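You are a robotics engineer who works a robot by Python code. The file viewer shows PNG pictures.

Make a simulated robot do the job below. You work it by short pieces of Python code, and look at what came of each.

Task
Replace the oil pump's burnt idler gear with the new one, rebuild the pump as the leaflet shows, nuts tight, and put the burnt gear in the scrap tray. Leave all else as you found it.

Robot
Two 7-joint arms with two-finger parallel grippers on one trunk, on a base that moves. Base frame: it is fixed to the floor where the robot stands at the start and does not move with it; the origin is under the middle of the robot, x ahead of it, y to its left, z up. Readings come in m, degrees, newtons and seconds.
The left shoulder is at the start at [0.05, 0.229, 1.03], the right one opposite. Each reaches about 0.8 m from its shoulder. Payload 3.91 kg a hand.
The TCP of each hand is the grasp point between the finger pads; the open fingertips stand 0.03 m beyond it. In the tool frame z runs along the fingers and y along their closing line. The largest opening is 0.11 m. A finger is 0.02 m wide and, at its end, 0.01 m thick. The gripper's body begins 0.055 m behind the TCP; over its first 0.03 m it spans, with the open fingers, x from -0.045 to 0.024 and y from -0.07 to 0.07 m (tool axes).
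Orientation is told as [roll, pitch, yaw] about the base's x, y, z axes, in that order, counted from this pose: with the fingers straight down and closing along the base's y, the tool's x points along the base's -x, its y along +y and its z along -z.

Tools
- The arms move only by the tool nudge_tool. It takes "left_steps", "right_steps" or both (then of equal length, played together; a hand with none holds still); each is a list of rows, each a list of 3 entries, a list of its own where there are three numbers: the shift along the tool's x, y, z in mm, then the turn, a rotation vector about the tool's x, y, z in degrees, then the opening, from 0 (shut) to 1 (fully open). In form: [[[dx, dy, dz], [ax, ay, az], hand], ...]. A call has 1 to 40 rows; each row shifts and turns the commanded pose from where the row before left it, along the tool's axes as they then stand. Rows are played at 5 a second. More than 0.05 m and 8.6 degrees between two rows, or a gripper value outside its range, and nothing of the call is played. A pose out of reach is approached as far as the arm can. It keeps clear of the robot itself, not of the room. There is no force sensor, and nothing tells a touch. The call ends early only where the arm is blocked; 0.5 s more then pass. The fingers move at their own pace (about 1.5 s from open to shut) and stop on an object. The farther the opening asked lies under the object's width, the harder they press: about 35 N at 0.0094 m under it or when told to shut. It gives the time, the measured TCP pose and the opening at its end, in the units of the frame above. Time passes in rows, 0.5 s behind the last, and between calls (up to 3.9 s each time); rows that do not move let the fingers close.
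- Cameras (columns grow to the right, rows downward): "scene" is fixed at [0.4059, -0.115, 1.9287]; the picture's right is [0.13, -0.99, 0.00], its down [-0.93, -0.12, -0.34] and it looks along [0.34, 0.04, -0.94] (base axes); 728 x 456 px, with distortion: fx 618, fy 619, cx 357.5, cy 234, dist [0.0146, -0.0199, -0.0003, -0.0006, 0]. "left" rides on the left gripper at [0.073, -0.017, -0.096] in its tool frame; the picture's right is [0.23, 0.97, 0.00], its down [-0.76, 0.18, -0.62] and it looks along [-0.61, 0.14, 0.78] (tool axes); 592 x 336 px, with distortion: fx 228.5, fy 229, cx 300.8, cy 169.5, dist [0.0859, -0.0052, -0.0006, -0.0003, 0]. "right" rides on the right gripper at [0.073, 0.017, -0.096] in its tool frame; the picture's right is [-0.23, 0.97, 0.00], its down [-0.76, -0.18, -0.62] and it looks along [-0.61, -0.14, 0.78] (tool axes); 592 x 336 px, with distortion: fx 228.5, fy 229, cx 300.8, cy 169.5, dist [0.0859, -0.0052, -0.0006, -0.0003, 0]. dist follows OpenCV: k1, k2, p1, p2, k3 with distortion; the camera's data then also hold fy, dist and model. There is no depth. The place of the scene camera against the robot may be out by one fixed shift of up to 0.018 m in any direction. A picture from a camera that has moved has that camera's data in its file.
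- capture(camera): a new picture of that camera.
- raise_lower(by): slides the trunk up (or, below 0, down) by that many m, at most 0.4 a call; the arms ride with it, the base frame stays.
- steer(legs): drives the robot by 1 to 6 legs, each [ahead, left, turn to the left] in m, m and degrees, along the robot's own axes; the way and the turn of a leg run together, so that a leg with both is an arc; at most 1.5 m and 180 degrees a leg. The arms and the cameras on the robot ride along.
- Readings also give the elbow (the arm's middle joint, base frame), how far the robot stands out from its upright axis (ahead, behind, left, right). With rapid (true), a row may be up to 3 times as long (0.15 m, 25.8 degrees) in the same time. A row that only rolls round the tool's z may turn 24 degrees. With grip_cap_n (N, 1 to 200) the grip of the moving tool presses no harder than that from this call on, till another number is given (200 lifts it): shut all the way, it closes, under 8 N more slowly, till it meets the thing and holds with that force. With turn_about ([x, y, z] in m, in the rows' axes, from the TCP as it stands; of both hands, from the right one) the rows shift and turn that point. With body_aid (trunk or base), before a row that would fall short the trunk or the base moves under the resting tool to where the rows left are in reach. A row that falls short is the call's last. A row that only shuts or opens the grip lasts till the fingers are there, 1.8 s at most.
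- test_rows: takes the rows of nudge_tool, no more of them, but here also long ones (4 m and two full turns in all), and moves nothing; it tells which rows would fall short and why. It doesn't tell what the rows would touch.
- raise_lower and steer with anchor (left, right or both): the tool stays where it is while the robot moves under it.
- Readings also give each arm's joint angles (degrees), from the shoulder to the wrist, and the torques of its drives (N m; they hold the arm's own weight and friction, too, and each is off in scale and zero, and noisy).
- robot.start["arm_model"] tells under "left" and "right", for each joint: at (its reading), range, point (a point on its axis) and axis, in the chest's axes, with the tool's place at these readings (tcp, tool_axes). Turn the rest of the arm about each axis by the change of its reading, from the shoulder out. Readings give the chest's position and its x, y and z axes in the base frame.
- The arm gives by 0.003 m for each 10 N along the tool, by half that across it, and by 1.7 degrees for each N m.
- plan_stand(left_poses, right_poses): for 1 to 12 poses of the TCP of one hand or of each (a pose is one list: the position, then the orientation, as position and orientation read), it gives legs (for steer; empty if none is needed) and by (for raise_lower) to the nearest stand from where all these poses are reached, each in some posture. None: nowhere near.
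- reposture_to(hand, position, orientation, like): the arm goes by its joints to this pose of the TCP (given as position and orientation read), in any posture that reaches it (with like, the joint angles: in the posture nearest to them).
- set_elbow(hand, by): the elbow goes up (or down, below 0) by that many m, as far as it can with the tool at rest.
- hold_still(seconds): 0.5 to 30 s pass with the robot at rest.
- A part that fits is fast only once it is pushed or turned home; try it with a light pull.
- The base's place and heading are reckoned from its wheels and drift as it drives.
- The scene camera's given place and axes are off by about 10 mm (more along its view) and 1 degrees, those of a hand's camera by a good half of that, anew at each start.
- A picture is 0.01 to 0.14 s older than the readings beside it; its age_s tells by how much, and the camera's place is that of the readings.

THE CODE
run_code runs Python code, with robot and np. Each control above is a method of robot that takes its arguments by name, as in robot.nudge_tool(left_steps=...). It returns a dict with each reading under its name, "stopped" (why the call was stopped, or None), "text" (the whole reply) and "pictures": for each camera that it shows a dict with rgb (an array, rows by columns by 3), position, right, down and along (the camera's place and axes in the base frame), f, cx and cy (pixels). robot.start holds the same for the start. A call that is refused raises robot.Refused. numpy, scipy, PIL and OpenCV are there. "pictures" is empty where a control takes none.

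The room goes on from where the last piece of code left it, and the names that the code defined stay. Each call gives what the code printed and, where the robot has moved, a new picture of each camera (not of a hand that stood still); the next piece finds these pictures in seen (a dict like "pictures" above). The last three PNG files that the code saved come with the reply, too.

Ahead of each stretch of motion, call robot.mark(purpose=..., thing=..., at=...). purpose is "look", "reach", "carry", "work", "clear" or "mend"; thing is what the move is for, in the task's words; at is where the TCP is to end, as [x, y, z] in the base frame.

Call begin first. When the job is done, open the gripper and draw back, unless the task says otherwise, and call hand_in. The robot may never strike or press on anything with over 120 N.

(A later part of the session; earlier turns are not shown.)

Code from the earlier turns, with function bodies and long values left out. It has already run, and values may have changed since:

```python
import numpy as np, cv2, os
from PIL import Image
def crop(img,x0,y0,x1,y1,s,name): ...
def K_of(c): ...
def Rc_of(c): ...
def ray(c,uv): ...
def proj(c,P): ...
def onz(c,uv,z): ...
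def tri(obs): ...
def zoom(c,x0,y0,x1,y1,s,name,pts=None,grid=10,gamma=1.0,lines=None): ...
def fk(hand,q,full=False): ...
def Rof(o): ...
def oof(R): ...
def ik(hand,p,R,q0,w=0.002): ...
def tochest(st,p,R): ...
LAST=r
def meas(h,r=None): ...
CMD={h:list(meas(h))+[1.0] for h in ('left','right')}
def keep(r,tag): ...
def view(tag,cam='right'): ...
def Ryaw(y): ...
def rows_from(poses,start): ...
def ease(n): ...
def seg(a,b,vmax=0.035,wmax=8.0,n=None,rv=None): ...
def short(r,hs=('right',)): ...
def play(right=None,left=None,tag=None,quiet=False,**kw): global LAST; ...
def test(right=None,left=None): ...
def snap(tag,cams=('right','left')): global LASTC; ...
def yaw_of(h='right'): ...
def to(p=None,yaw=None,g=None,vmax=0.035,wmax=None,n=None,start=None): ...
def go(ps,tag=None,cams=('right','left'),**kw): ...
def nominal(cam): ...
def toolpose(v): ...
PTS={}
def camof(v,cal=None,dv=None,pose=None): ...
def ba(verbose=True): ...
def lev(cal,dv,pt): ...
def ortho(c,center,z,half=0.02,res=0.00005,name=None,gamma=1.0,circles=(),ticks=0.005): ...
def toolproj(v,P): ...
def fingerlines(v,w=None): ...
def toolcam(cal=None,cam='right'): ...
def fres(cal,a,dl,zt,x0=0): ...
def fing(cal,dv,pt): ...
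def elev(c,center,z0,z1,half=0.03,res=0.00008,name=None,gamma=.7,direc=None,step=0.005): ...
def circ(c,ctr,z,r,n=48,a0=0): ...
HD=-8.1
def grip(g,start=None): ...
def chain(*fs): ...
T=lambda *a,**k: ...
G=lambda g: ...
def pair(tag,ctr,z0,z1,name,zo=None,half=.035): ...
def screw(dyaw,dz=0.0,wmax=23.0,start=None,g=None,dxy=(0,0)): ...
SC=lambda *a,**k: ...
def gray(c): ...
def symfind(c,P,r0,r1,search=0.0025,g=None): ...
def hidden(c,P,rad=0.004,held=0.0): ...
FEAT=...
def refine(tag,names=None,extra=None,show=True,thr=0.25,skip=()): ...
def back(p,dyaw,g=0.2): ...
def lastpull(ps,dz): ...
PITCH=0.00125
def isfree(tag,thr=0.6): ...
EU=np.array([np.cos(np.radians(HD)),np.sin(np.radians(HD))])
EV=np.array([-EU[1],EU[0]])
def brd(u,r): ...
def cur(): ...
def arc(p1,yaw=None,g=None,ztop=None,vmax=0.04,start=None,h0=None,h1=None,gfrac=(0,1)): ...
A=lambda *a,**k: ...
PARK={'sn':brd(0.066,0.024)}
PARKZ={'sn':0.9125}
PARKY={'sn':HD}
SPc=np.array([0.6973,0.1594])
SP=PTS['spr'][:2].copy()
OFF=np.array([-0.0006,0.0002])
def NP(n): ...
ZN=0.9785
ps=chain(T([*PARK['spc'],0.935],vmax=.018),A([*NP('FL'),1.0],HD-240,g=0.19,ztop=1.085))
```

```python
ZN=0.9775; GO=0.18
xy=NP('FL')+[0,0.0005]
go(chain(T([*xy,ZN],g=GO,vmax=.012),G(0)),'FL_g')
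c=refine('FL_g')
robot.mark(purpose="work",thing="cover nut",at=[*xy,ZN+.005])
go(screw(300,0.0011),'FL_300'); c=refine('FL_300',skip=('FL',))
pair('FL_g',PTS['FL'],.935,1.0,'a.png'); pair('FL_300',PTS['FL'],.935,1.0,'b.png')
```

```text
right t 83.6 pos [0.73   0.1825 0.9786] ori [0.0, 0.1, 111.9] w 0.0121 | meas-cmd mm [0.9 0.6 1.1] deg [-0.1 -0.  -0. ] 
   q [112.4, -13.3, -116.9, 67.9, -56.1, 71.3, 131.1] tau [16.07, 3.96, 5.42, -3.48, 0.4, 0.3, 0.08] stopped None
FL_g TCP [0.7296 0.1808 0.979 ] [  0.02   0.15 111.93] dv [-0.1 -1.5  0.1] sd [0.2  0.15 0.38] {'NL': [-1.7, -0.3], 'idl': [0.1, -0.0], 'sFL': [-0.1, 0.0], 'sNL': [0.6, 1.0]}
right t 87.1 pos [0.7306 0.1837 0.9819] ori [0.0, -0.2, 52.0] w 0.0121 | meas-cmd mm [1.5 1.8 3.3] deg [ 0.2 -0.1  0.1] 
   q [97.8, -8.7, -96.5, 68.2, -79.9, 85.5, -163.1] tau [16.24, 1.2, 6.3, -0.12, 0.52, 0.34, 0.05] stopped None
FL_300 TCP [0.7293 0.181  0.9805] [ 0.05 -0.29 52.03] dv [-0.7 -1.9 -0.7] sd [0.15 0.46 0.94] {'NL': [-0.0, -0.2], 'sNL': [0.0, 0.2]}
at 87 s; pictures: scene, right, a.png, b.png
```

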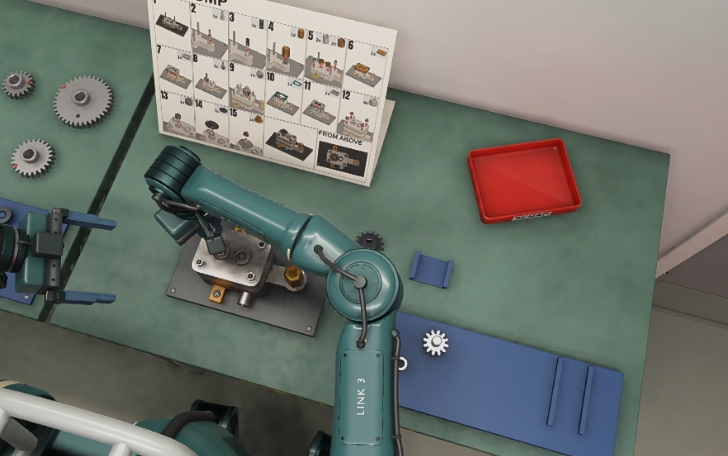

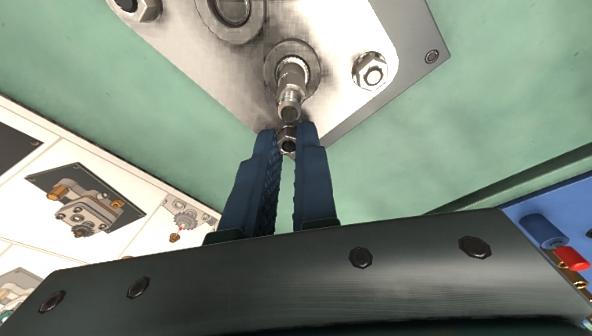

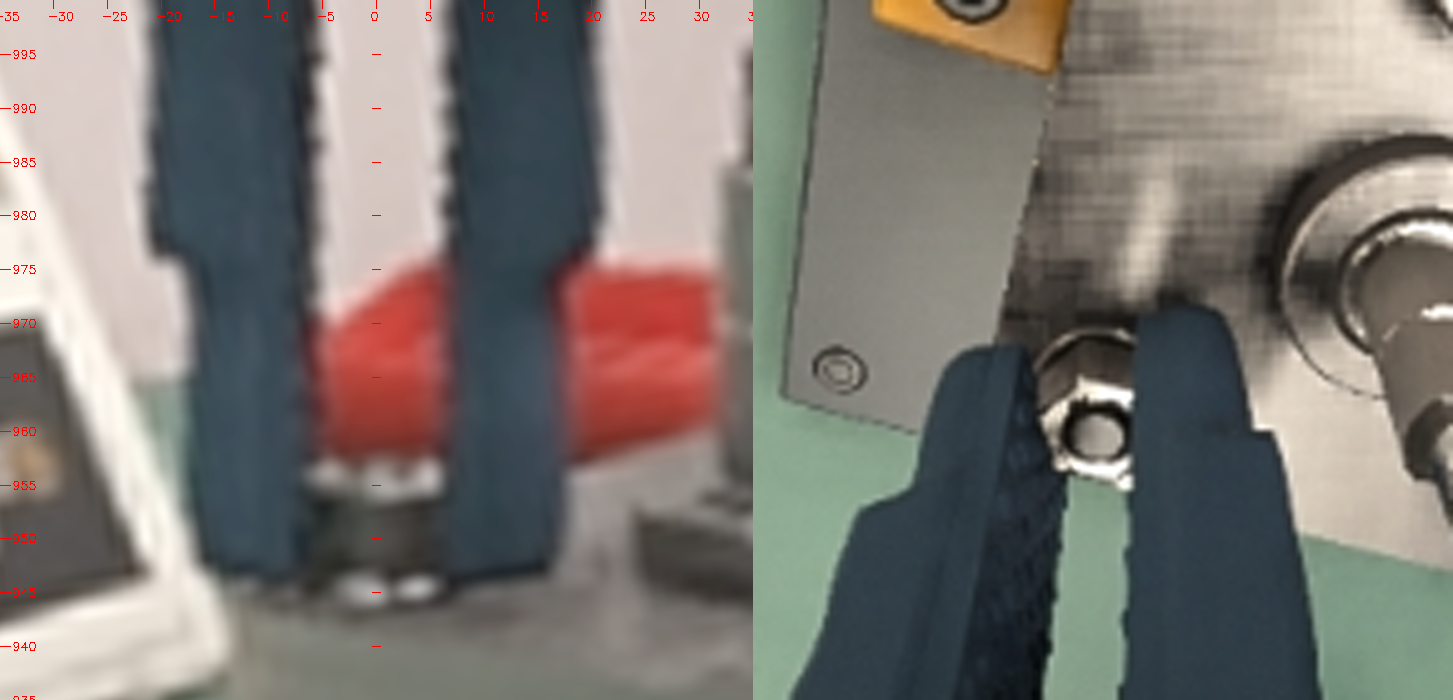

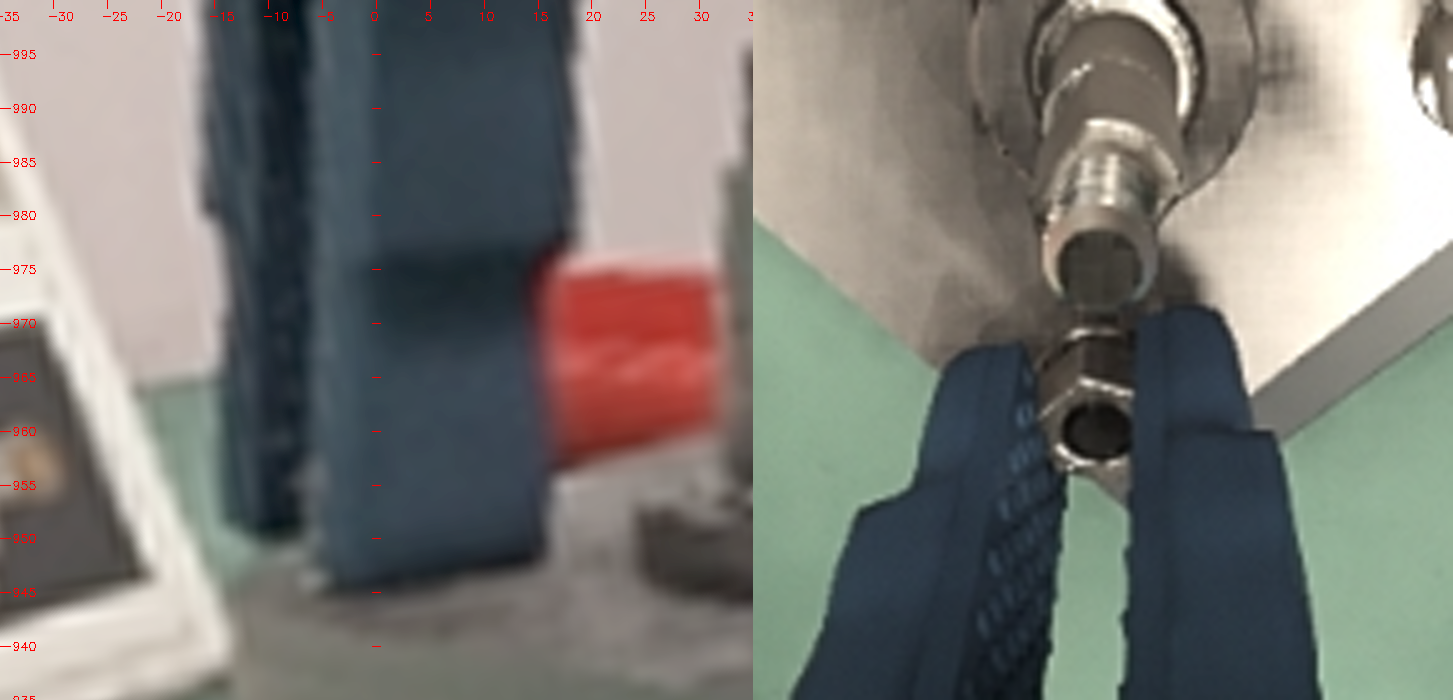

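```python
def zfree(tag,skip=()):
    c=refine(tag,show=False,skip=skip); zc=CMD['right'][0][2]
    pf,_=fk('right',LAST['right_joint angles'])
    a=(c['TP'][2]-zc)*1000; b=(LAST['right_position'][2]-zc)*1000; f=(pf[2]+1.1505-zc)*1000
    print(tag,'TCP',c['TP'],'z-cmd pnp %.1f read %.1f fk %.1f'%(a,b,f),'tau',LAST['right_joint torques'][:4],'w',LAST['right_gripper_width'],list(view(tag).get('obs',{})))
    return (a+b)/2
def loosen(n,xy,turned,upto,pullfrom=600,skip=()):
    while turned<upto:
        z=ZN+turned/360*PITCH
        ps=chain(G(GO),back([*xy,z],-300,GO),G(0))
        turned+=300
        st=screw(300,0.0011,start=ps[-1])
        pull=turned>=pullfrom
        ps+=lastpull(st,0.0038) if pull else st
        go(ps,'%s_%d'%(n,turned),quiet=True)
        d=zfree('%s_%d'%(n,turned),skip=skip)
        if LAST['stopped'] or (pull and d>0.3): break
    return turned
GONE=['FL']
turned=loosen('FL',xy,300,1500,skip=GONE)
pair('FL_%d'%turned,PTS['FL'],.935,1.0,'a.png')
```

```text
FL_600 TCP [0.7296 0.1812 0.982 ] z-cmd pnp -1.4 read -0.6 fk -0.6 tau [18.45, 1.13, 8.17, -0.15] w 0.0121 ['NL', 'sNL']
FL_900 TCP [0.7297 0.1816 0.9818] z-cmd pnp -2.6 read -1.6 fk -1.3 tau [19.05, 2.2, 8.66, -0.3] w 0.0121 ['NL', 'sNL']
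FL_1200 TCP [0.7292 0.1811 0.9839] z-cmd pnp -1.7 read -0.2 fk 0.6 tau [18.31, 1.57, 8.03, -1.06] w 0.0121 ['NL', 'sNL']
FL_1500 TCP [0.7285 0.1812 0.987 ] z-cmd pnp 0.4 read 1.4 fk 3.0 tau [15.93, 0.76, 6.43, -0.1] w 0.0121 ['NL', 'sNL']
at 118 s; pictures: scene, right, a.png
```

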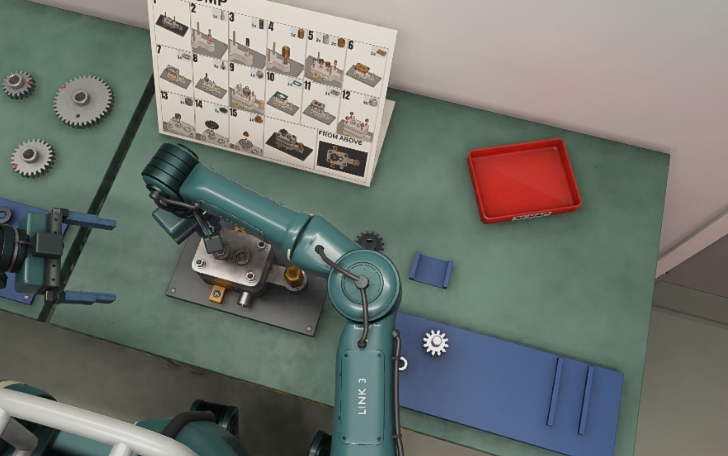

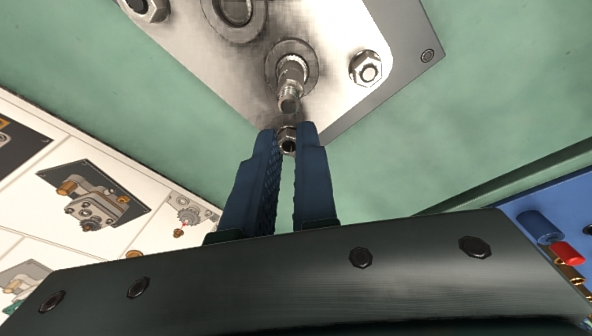

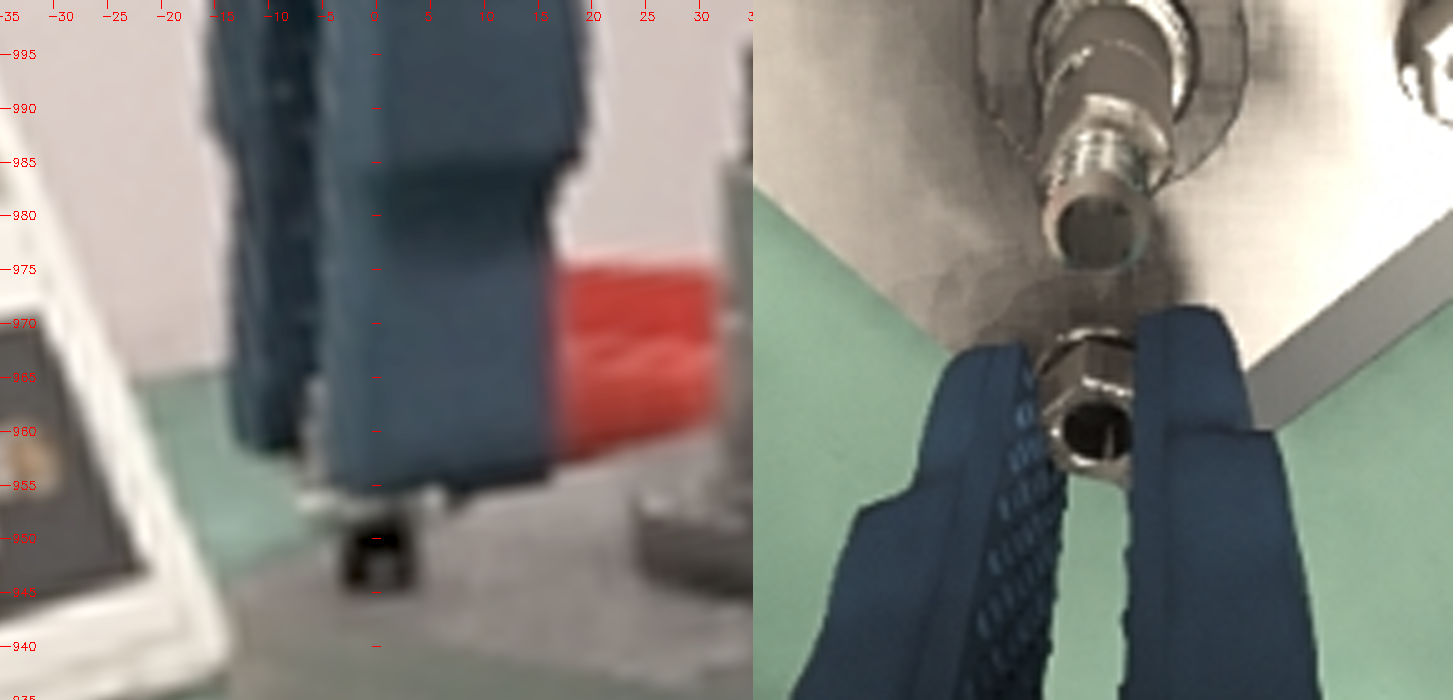

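```python
for n,u in (('FL',0.184),('NR',0.146),('FR',0.108),('NL',0.070)):
    PARK[n]=brd(u,-0.045); PARKZ[n]=0.8915; PARKY[n]=HD-90
def parknut(n):
    robot.mark(purpose="carry",thing="cover nut",at=[*PARK[n],PARKZ[n]])
    p=CMD['right'][0]
    ps=chain(T(p+[0,0,.010],vmax=.007),A([*PARK[n],PARKZ[n]+.01],PARKY[n],ztop=1.085),T([*PARK[n],PARKZ[n]],vmax=.006))
    chk(ps,held=.035); go(ps,n+'_dn0',cams=('right',),quiet=True); go(grip(0.2),n+'_down',cams=('right',))
def chk(ps,held=0.03,rad=0.024):
    """least clearance of the fingers from the shaft and the relief cap"""
    o=[]
    for nm,ctr,top,r_ in (('shaft',PTS['spr'],0.997,.006),('cap',PTS['cap'],0.938,.014)):
        d=[]
        for a,b in zip(ps[:-1],ps[1:]):
            for s in (0,.25,.5,.75):
                p=a[0]+(b[0]-a[0])*s
                d.append(max(np.linalg.norm(p[:2]-ctr[:2])-r_-rad,p[2]-held-top))
        o.append('%s %.0f'%(nm,min(d)*1000))
    print('rows',len(ps),'clear mm',o)
def tonut(n):
    robot.mark(purpose="reach",thing="cover nut",at=[*NP(n),ZN])
    p=CMD['right'][0]
    ps=chain(T(p+[0,0,.018],vmax=.018),A([*NP(n),0.998],HD-240,g=0.19,ztop=1.085))
    chk(ps); go(ps,n+'_over')
    return refine(n+'_over',skip=GONE)
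parknut('FL')
c=tonut('NR')
Image.fromarray(np.hstack([cv2.resize(view(t)['rgb'][70:200,220:360],None,fx=4,fy=4,interpolation=cv2.INTER_CUBIC) for t in ('FL_dn0','FL_down','NR_over')])).save('a.png')
```

```text
rows 24 clear mm ['shaft 5', 'cap 49']
right t 124.1 pos [ 0.7012 -0.0663  0.8944] ori [0.1, 0.2, -98.3] w 0.022 | meas-cmd mm [-0.8 -1.5  2.9] deg [ 0.2 -0.1 -0.2] 
   q [98.3, 32.9, -112.0, 102.7, -86.8, 71.2, -20.9] tau [14.55, -0.76, 5.94, -1.09, 0.02, -0.06, 0.08] stopped None
rows 22 clear mm ['shaft 38', 'cap 32']
right t 129.1 pos [0.661  0.1043 0.9995] ori [0.1, 0.3, 111.6] w 0.0205 | meas-cmd mm [-0.7  1.6  1.5] deg [-0.3 -0.  -0.3] 
   q [121.4, 3.8, -116.0, 98.3, -59.4, 65.7, 141.6] tau [13.78, 3.45, 5.22, -3.87, 0.07, 0.02, 0.04] stopped None
NR_over TCP [0.6611 0.103  0.999 ] [  0.09   0.31 111.61] dv [ 0.  -1.4 -0.3] sd [0.21 0.31 0.55] {'FR': [-0.1, 0.1], 'NR': [0.2, -0.0], 'sNL': [-0.1, -0.3]}
at 129 s; pictures: scene, right, a.png
```

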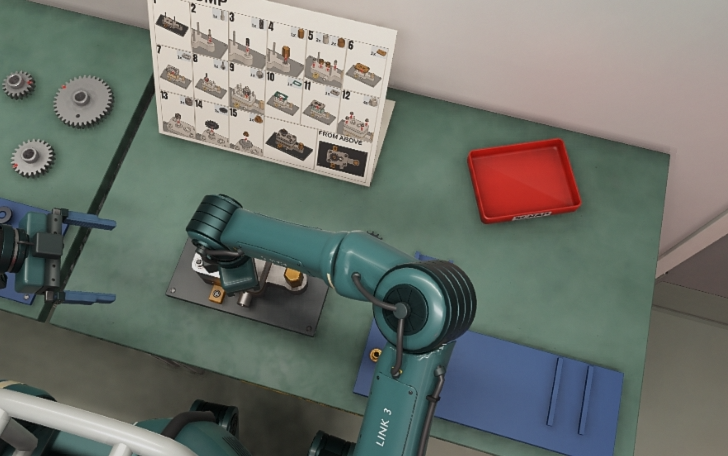

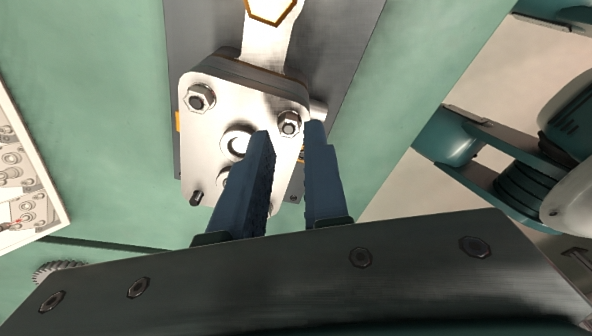

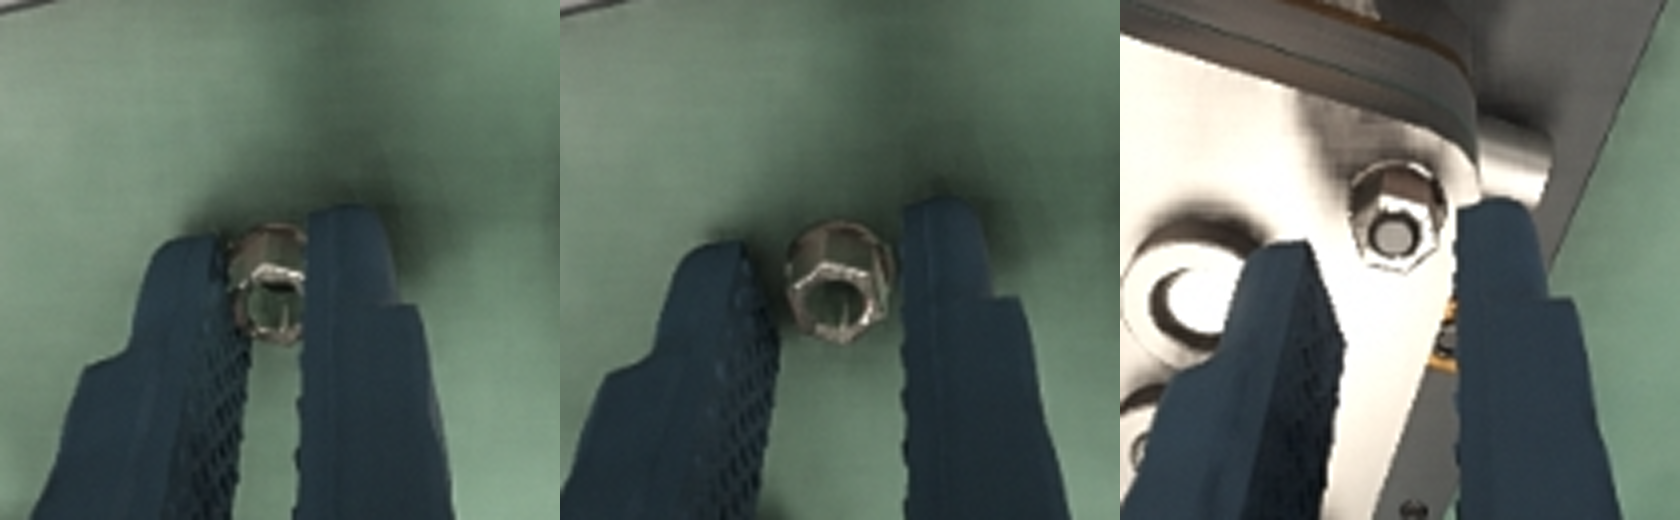

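```python
def unscrew(n,c):
    xy=CMD['right'][0][:2]+0.7*(PTS[n][:2]-c['TP'][:2])
    go(chain(T([*xy,ZN],g=GO,vmax=.012),G(0)),n+'_g',quiet=True)
    print('w',LAST['right_gripper_width']); 
    assert 0.0112<LAST['right_gripper_width']<0.0128
    GONE.append(n); refine(n+'_g',skip=GONE)
    robot.mark(purpose="work",thing="cover nut",at=[*xy,ZN+.009])
    go(screw(300,0.0011),n+'_300',quiet=True); zfree(n+'_300',skip=GONE)
    t=loosen(n,xy,300,1500,pullfrom=1500,skip=GONE)
    pair('%s_%d'%(n,t),PTS[n],.935,1.0,'a.png')
    return xy
XY={'FL':xy}
XY['NR']=unscrew('NR',c)
```

```text
w 0.0119
NR_g TCP [0.6627 0.1025 0.979 ] [  0.09   0.27 111.65] dv [ 0.6 -0.4  0. ] sd [0.41 0.5  0.84] {'FR': [-0.0, -0.0]}
NR_300 TCP [0.6619 0.1018 0.9811] z-cmd pnp 2.5 read 2.1 fk 3.8 tau [13.78, 0.63, 6.32, -1.41] w 0.0119 ['sFR', 'sNL']
NR_600 TCP [0.6618 0.1021 0.9827] z-cmd pnp 3.0 read 3.6 fk 1.9 tau [14.11, 0.95, 6.73, -1.59] w 0.0119 ['NL', 'sFR', 'sNL']
NR_900 TCP [0.6617 0.1019 0.9834] z-cmd pnp 2.8 read 2.9 fk 3.9 tau [15.28, 1.65, 7.36, -3.07] w 0.0119 ['NL', 'sFR', 'sNL']
NR_1200 TCP [0.6617 0.1019 0.9849] z-cmd pnp 3.2 read 3.6 fk 4.1 tau [14.54, 0.57, 6.54, -1.23] w 0.0119 ['NL', 'sFR', 'sNL']
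NR_1500 TCP [0.6626 0.1022 0.9901] z-cmd pnp 3.5 read 3.1 fk 3.3 tau [15.22, 1.23, 6.62, -1.69] w 0.0119 ['NL', 'sFR', 'sNL']
at 164 s; pictures: scene, right, a.png
```

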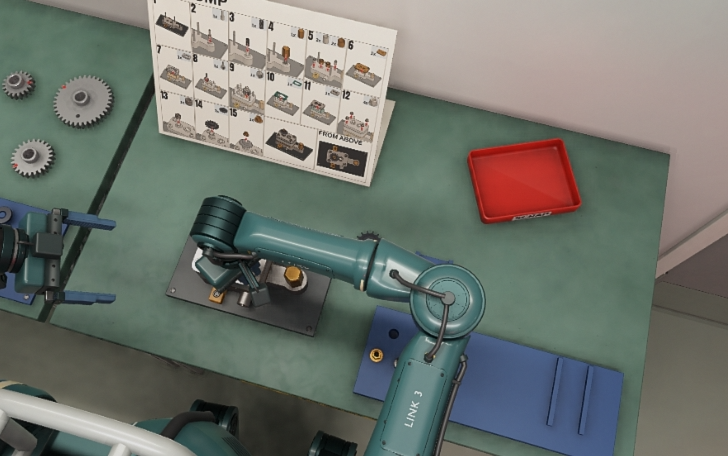

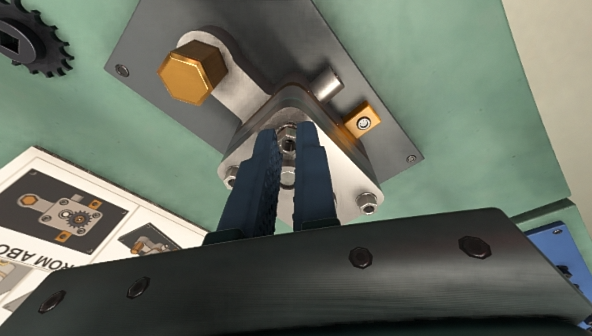

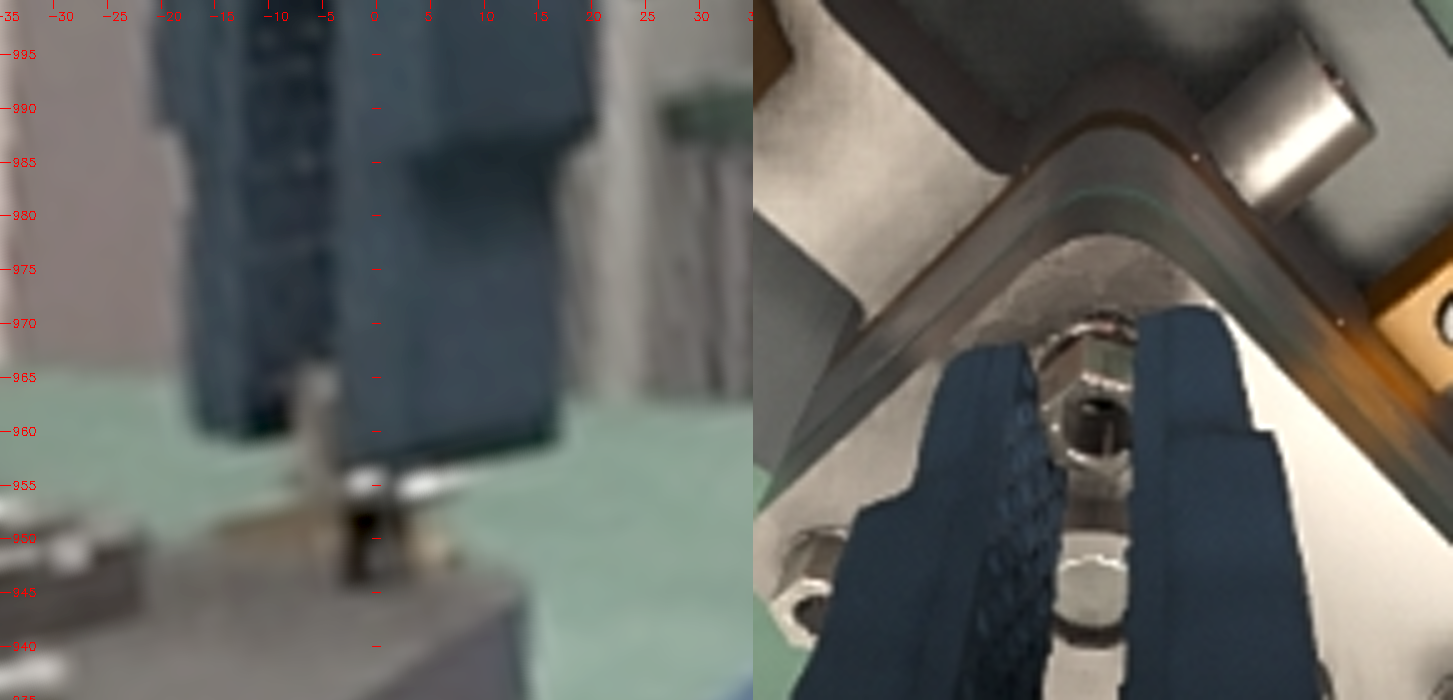

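```python
parknut('NR')
c=tonut('FR')
assert np.linalg.norm(c['TP'][:2]-PTS['FR'][:2])<0.003 and not LAST['stopped']
XY['FR']=unscrew('FR',c)
Image.fromarray(np.hstack([cv2.resize(view(t)['rgb'][70:200,220:360],None,fx=4,fy=4,interpolation=cv2.INTER_CUBIC) for t in ('NR_dn0','NR_down','FR_over')])).save('b.png')
```

```text
rows 24 clear mm ['shaft 38', 'cap 28']
right t 170.0 pos [ 0.6641 -0.059   0.894 ] ori [0.0, 0.0, -98.2] w 0.022 | meas-cmd mm [-0.3  0.5  2.5] deg [ 0.   0.  -0.1] 
   q [98.3, 35.1, -111.6, 111.1, -89.5, 72.0, -14.3] tau [13.88, 0.19, 6.14, -0.45, 0.07, -0.02, 0.08] stopped None
rows 22 clear mm ['shaft 37', 'cap 32']
right t 175.1 pos [0.717  0.0939 1.0008] ori [0.2, -0.1, 111.7] w 0.0212 | meas-cmd mm [ 0.2 -0.9  2.8] deg [ 0.   0.2 -0.2] 
   q [115.9, 3.8, -114.8, 85.9, -60.8, 71.5, 132.6] tau [15.07, 2.77, 4.99, -3.73, 0.02, -0.03, 0.1] stopped None
FR_over TCP [0.7164 0.0937 1.0008] [  0.2   -0.04 111.77] dv [-0.2 -0.5 -0.3] sd [0.23 0.54 0.93] {'FR': [0.0, -0.0]}
w 0.0121
FR_g no features
FR_300 TCP [0.7172 0.0945 0.9824] z-cmd pnp 3.8 read 4.9 fk 7.1 tau [15.0, -0.35, 6.64, -0.37] w 0.0121 ['NL', 'idl', 'sFR', 'sNL']
FR_600 TCP [0.7173 0.0946 0.983 ] z-cmd pnp 3.4 read 2.1 fk -1.1 tau [16.47, -0.84, 7.7, -0.97] w 0.0121 ['NL', 'idl', 'sFR', 'sNL']
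FR_900 TCP [0.7173 0.0946 0.9851] z-cmd pnp 4.4 read 4.4 fk 1.5 tau [14.96, 0.03, 6.45, 0.17] w 0.0121 ['NL', 'idl', 'sFR', 'sNL']
FR_1200 TCP [0.7171 0.0943 0.9862] z-cmd pnp 4.5 read 3.6 fk -3.3 tau [15.17, -1.57, 7.08, -0.05] w 0.0121 ['NL', 'idl', 'sFR', 'sNL']
FR_1500 TCP [0.7173 0.0951 0.9909] z-cmd pnp 4.3 read 3.1 fk 1.5 tau [16.47, 1.02, 6.51, -0.33] w 0.0121 ['NL', 'idl', 'sFR', 'sNL']
at 211 s; pictures: scene, right, a.png, b.png
```

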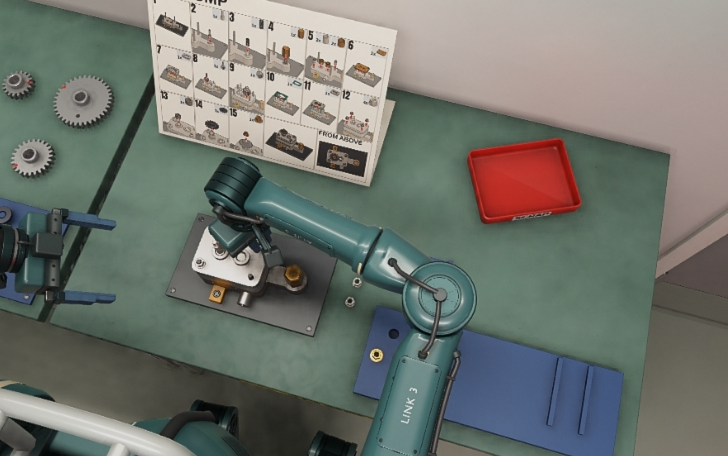

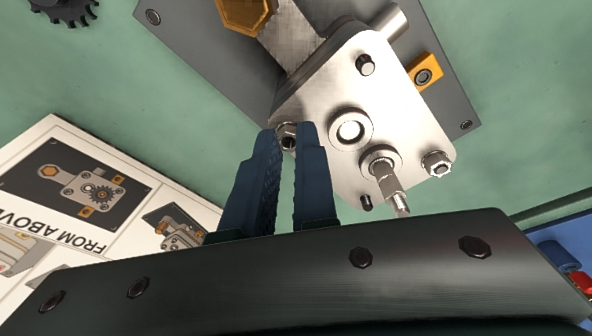

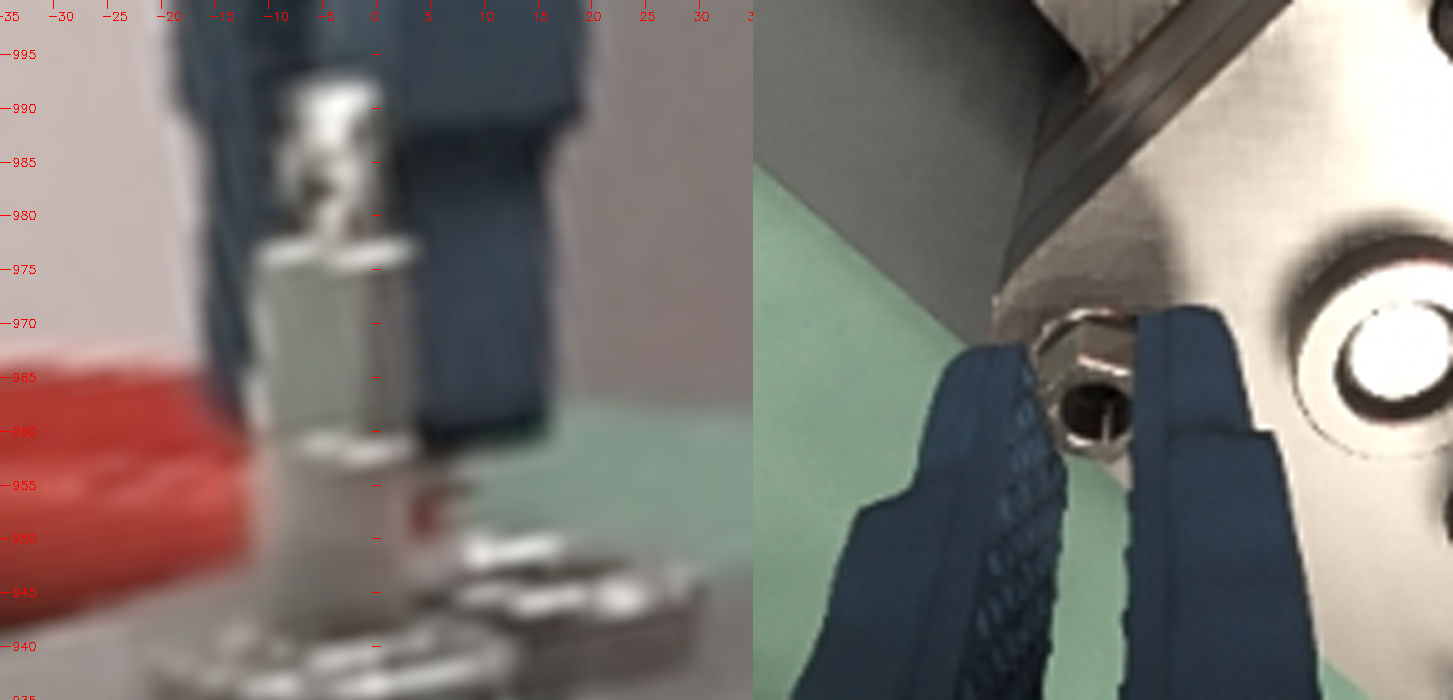

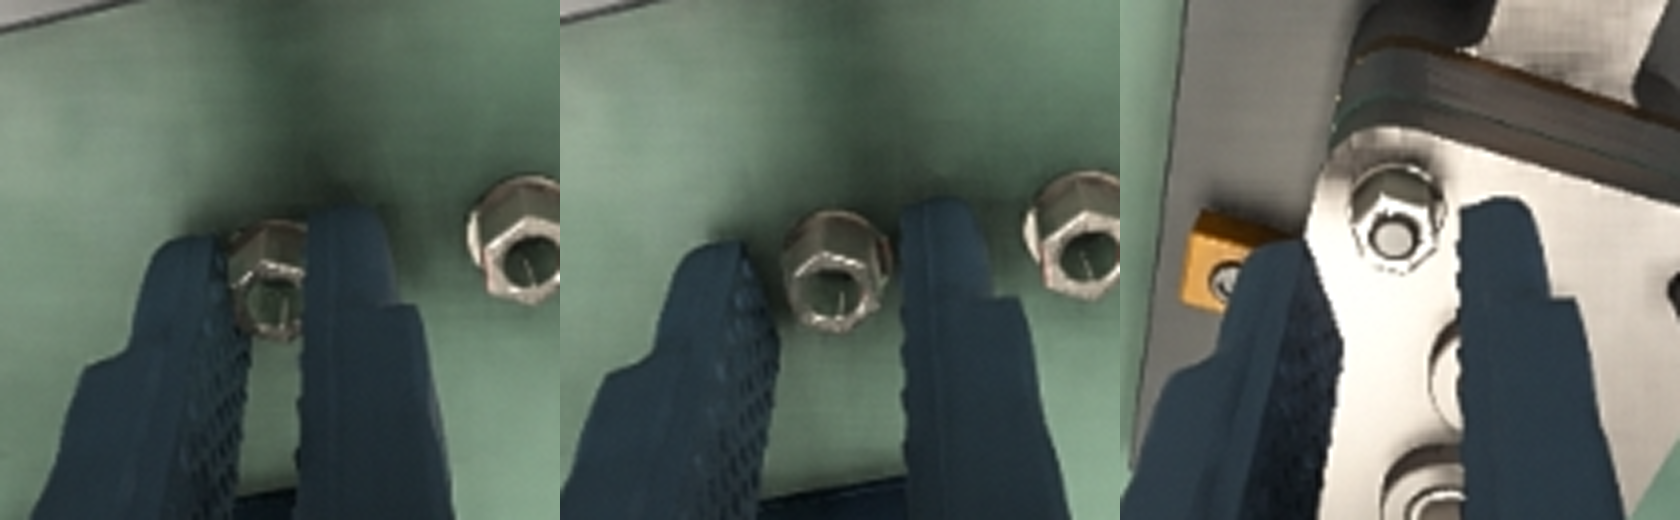

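```python
parknut('FR')
c=tonut('NL')
assert np.linalg.norm(c['TP'][:2]-PTS['NL'][:2])<0.003 and not LAST['stopped']
dz=c['TP'][2]-CMD['right'][0][2]; print('dz',dz)
ZN=0.9787-max(dz,0.0012)
XY['NL']=unscrew('NL',c)
Image.fromarray(np.hstack([cv2.resize(view(t)['rgb'][70:200,220:360],None,fx=4,fy=4,interpolation=cv2.INTER_CUBIC) for t in ('FR_dn0','FR_down','NL_over')])).save('b.png')
```

```text
rows 24 clear mm ['shaft 37', 'cap 30']
right t 216.4 pos [ 0.626  -0.0519  0.8953] ori [0.1, 0.1, -98.5] w 0.0219 | meas-cmd mm [-0.8  2.2  3.8] deg [ 0.1 -0.1 -0.4] 
   q [94.5, 37.7, -109.6, 118.9, -95.1, 73.5, -7.3] tau [12.95, -0.14, 5.58, 0.3, 0.06, -0.02, 0.06] stopped None
rows 22 clear mm ['shaft 6', 'cap 54']
right t 221.3 pos [0.6759 0.19   1.0022] ori [0.1, 0.1, 111.3] w 0.0209 | meas-cmd mm [1.9 0.7 4.2] deg [-0.1  0.1 -0.6] 
   q [115.2, -9.8, -109.9, 80.7, -60.1, 72.4, 142.9] tau [14.46, 4.52, 5.17, -3.92, 0.03, -0.02, 0.08] stopped None
NL_over TCP [0.6748 0.1887 1.0014] [  0.1    0.11 111.3 ] dv [ 0.2 -1.3 -0.1] sd [0.22 0.4  0.67] {'NL': [0.0, 0.0], 'sFL': [-0.1, -0.1]}
dz 0.0033998840822404564
w 0.0122
NL_g TCP [0.6759 0.1857 0.9787] [  0.17  -0.01 111.42] dv [ 1.6 -4.2  0. ] sd [0.62 0.73 0.98] {'sFL': [-0.1, -0.1]}
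NL_300 TCP [0.6736 0.1884 0.9788] z-cmd pnp 2.4 read 3.4 fk 7.6 tau [15.34, 1.54, 7.29, -2.63] w 0.0121 ['idl', 'sNL']
NL_600 TCP [0.6746 0.1895 0.9811] z-cmd pnp 3.6 read 5.8 fk 0.8 tau [14.7, 1.3, 6.78, -2.68] w 0.0121 ['idl', 'sNL']
NL_900 TCP [0.6737 0.1888 0.9809] z-cmd pnp 2.5 read 5.2 fk 5.9 tau [15.66, 1.18, 7.32, -1.12] w 0.0121 ['idl', 'sNL']
NL_1200 TCP [0.6742 0.1888 0.9828] z-cmd pnp 3.3 read 5.0 fk 3.6 tau [14.46, 1.15, 6.63, -2.51] w 0.0121 ['idl', 'sNL']
NL_1500 TCP [0.6742 0.1887 0.9874] z-cmd pnp 3.0 read 4.5 fk 2.7 tau [14.33, 1.33, 6.63, -0.7] w 0.0121 ['idl', 'sNL']
at 256 s; pictures: scene, right, a.png, b.png
```

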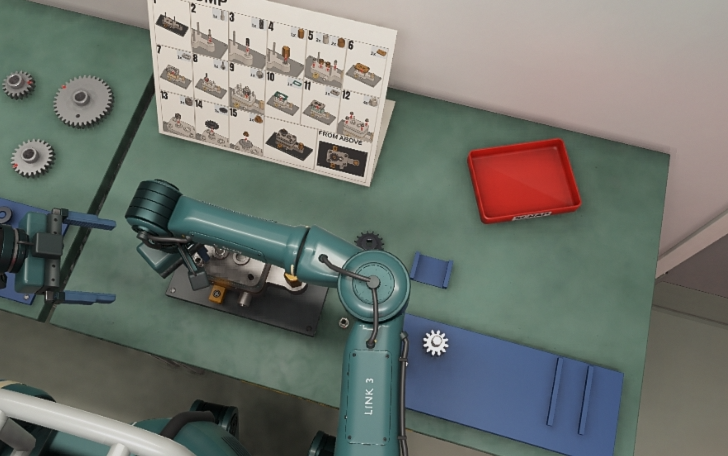

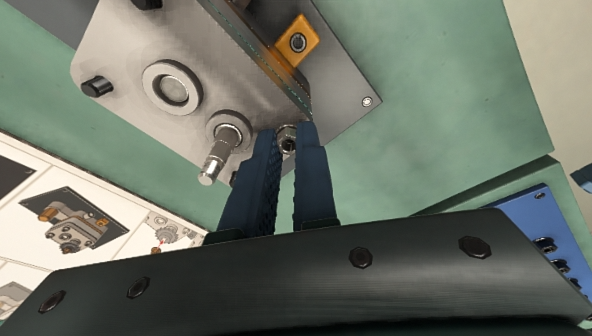

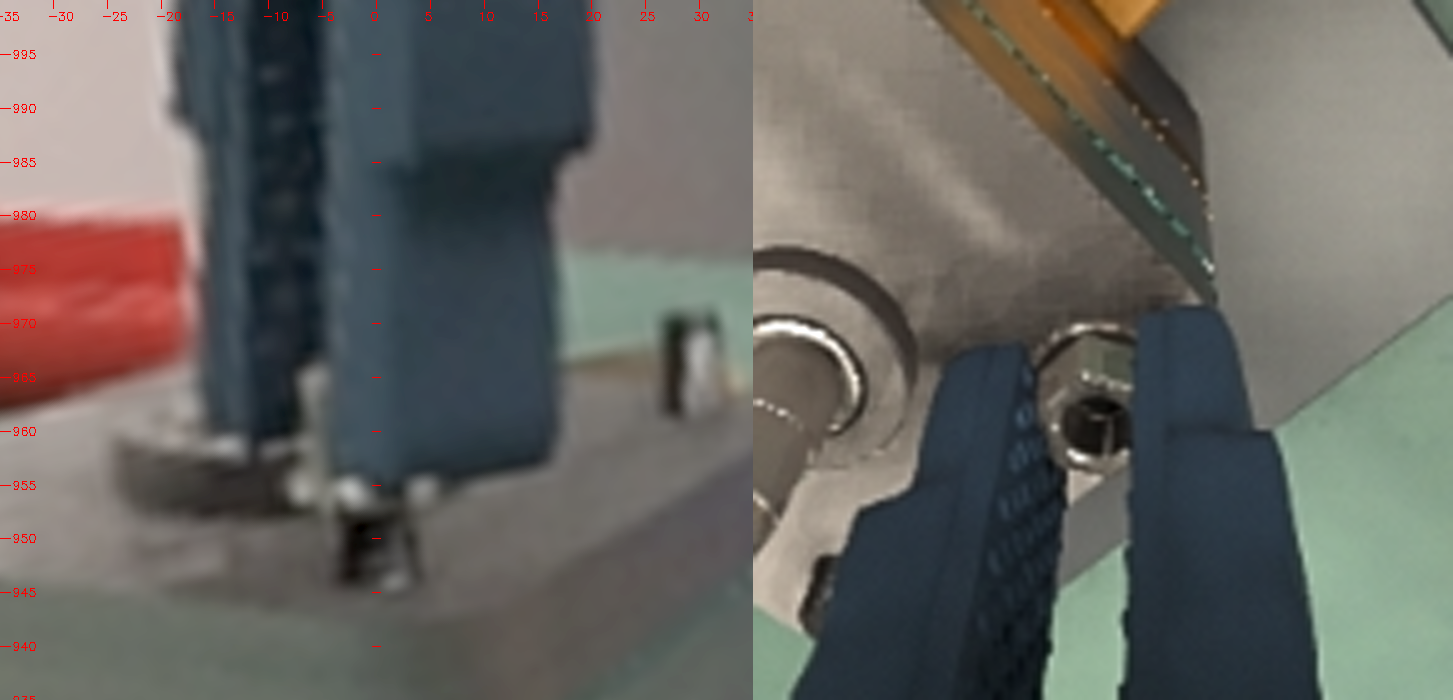

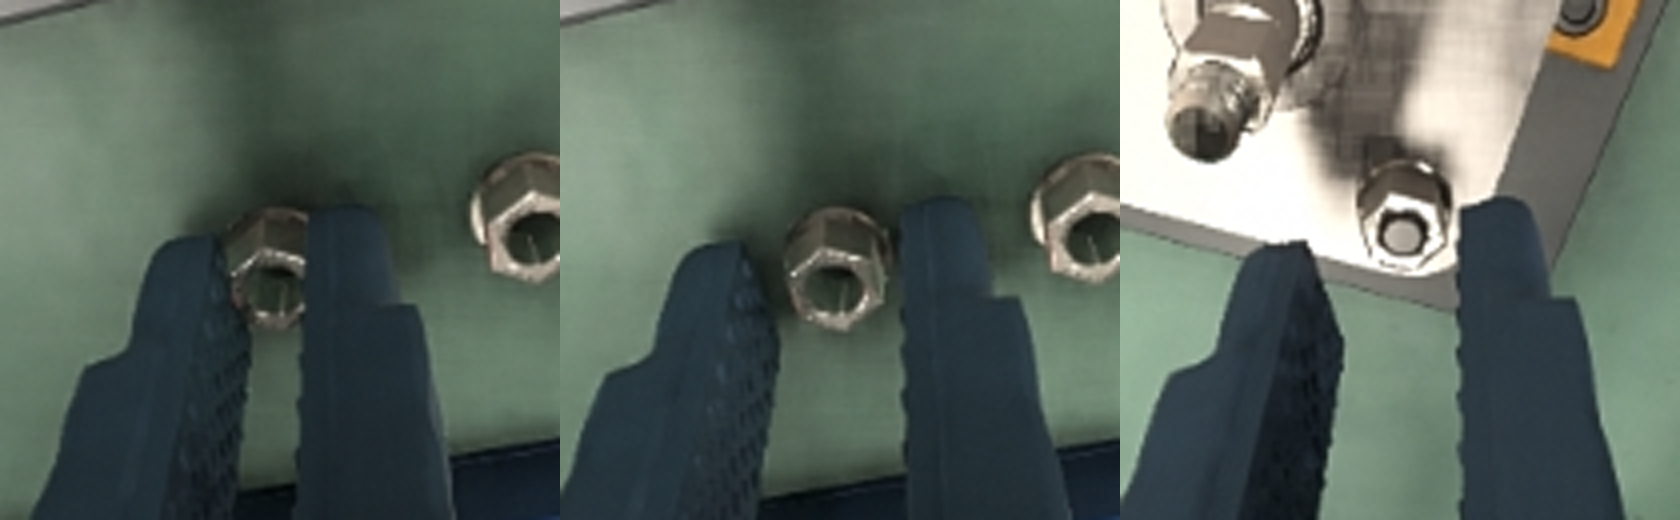

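```python
PARKZ['NL']=0.8895
parknut('NL')
def rebase(d):
    CMD['right'][0]=CMD['right'][0]+np.array(d,float)
rebase([0,0,0.0035])
for k in PARKZ: pass
CC=sum(PTS[k] for k in('FL','FR','NL','NR'))/4; print(CC)
robot.mark(purpose="reach",thing="pump cover",at=[*CC[:2],0.964])
ps=chain(T(CMD['right'][0]+[0,0,.02],vmax=.02),A([*CC[:2],1.0],HD-90,g=0.92,ztop=1.06,gfrac=(0.1,0.7)))
print(np.array([np.r_[x[0],x[2]] for x in ps]))
```

```text
rows 24 clear mm ['shaft 6', 'cap 64']
right t 262.0 pos [ 0.5891 -0.048   0.8941] ori [0.0, 0.0, -98.5] w 0.0222 | meas-cmd mm [-0.1  0.7  4.6] deg [ 0.   0.  -0.4] 
   q [94.6, 39.0, -109.1, 127.0, -97.0, 75.0, -0.3] tau [12.1, -0.13, 5.49, 0.81, 0.09, 0.0, 0.08] stopped None
[0.696  0.1419 0.9562]
[[ 0.5892 -0.0487  0.903   0.2   ]
 [ 0.5892 -0.0487  0.913   0.2   ]
 [ 0.5892 -0.0487  0.9256  0.2   ]
 [ 0.5898 -0.0476  0.9523  0.2164]
 [ 0.5931 -0.0418  0.9899  0.3489]
 [ 0.602  -0.0258  1.023   0.4813]
 [ 0.6177  0.0021  1.0433  0.6138]
 [ 0.6358  0.0344  1.0521  0.7462]
 [ 0.6544  0.0677  1.0542  0.8787]
 [ 0.673   0.1008  1.0507  0.92  ]
 [ 0.69    0.1312  1.0361  0.92  ]
 [ 0.6956  0.1412  1.0126  0.92  ]
 [ 0.696   0.1419  1.      0.92  ]]
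at 262 s; pictures: scene, right
```

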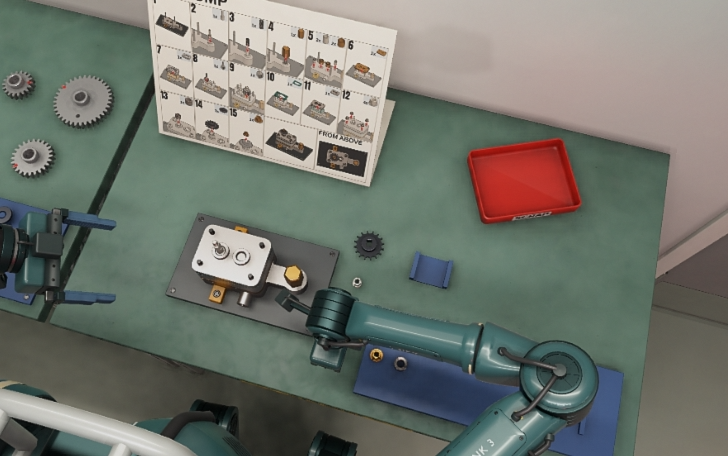

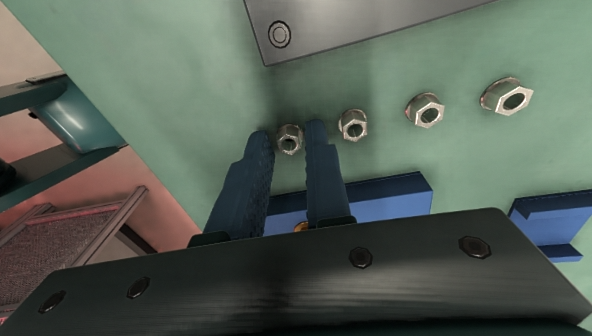

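```python
go(ps,'cov_over')
# bare stud tops from now on
FEAT.update({k:(.001,.004) for k in ('FL','FR','NL','NR')})
c=refine('cov_over')
def PF(u,v,z): return np.r_[CC[:2]+u*EU+v*EV,z]
def rrect(hu,hv,r,z,ctr=None,ang=None):
    ctr=CC[:2] if ctr is None else ctr; a=np.radians(HD if ang is None else ang); eu=np.array([np.cos(a),np.sin(a)]); ev=np.array([-eu[1],eu[0]]); P=[]
    for su,sv,a0 in ((1,1,0),(-1,1,90),(-1,-1,180),(1,-1,270)):
        for t in np.radians(a0+np.linspace(0,90,7)):
            P.append(np.r_[ctr+eu*(su*(hu-r)+r*np.cos(t))+ev*(sv*(hv-r)+r*np.sin(t)),z])
    P.append(P[0]); P=np.array(P); Q=[]
    for a_,b_ in zip(P[:-1],P[1:]):
        n=max(1,int(np.linalg.norm(b_-a_)/.008)); Q+=[a_+(b_-a_)*i/n for i in range(n)]
    return np.array(Q+[P[-1]])
v=view('cov_over')
zoom(v,190,0,400,220,5,'a.png',lines=[proj(c,rrect(.04,.056,.012,.9453))],pts=proj(c,[PTS[k] for k in FEAT]))
L=camof(view('in1','left')); L['rgb']=view('cov_over','left')['rgb']
zoom(L,235,70,345,175,10,'b.png',lines=[proj(L,rrect(.04,.056,.012,z)) for z in (.9453,.9313,.906)],gamma=.7)
```

```text
right t 265.0 pos [0.696  0.1411 1.0006] ori [0.0, -0.1, -98.6] w 0.1013 | meas-cmd mm [ 0.  -0.8  0.6] deg [-0.1  0.  -0.5] 
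   q [102.9, 0.7, -97.7, 84.0, -76.3, 84.2, -6.8] tau [14.93, 1.91, 6.19, -1.69, -0.01, -0.08, 0.11] stopped None
cov_over TCP [0.6972 0.1411 1.0009] [ -0.05  -0.03 -98.62] dv [1.2 0.5 0.6] sd [0.15 0.16 0.33] {'FL': [-0.1, 0.1], 'FR': [0.3, 0.3], 'NL': [-0.1, -0.4], 'NR': [0.2, 0.1], 'idl': [0.3, 0.4], 'sFR': [-0.4, -0.4], 'sNR': [-0.6, -0.8]}
at 265 s; pictures: scene, right, a.png, b.png
```

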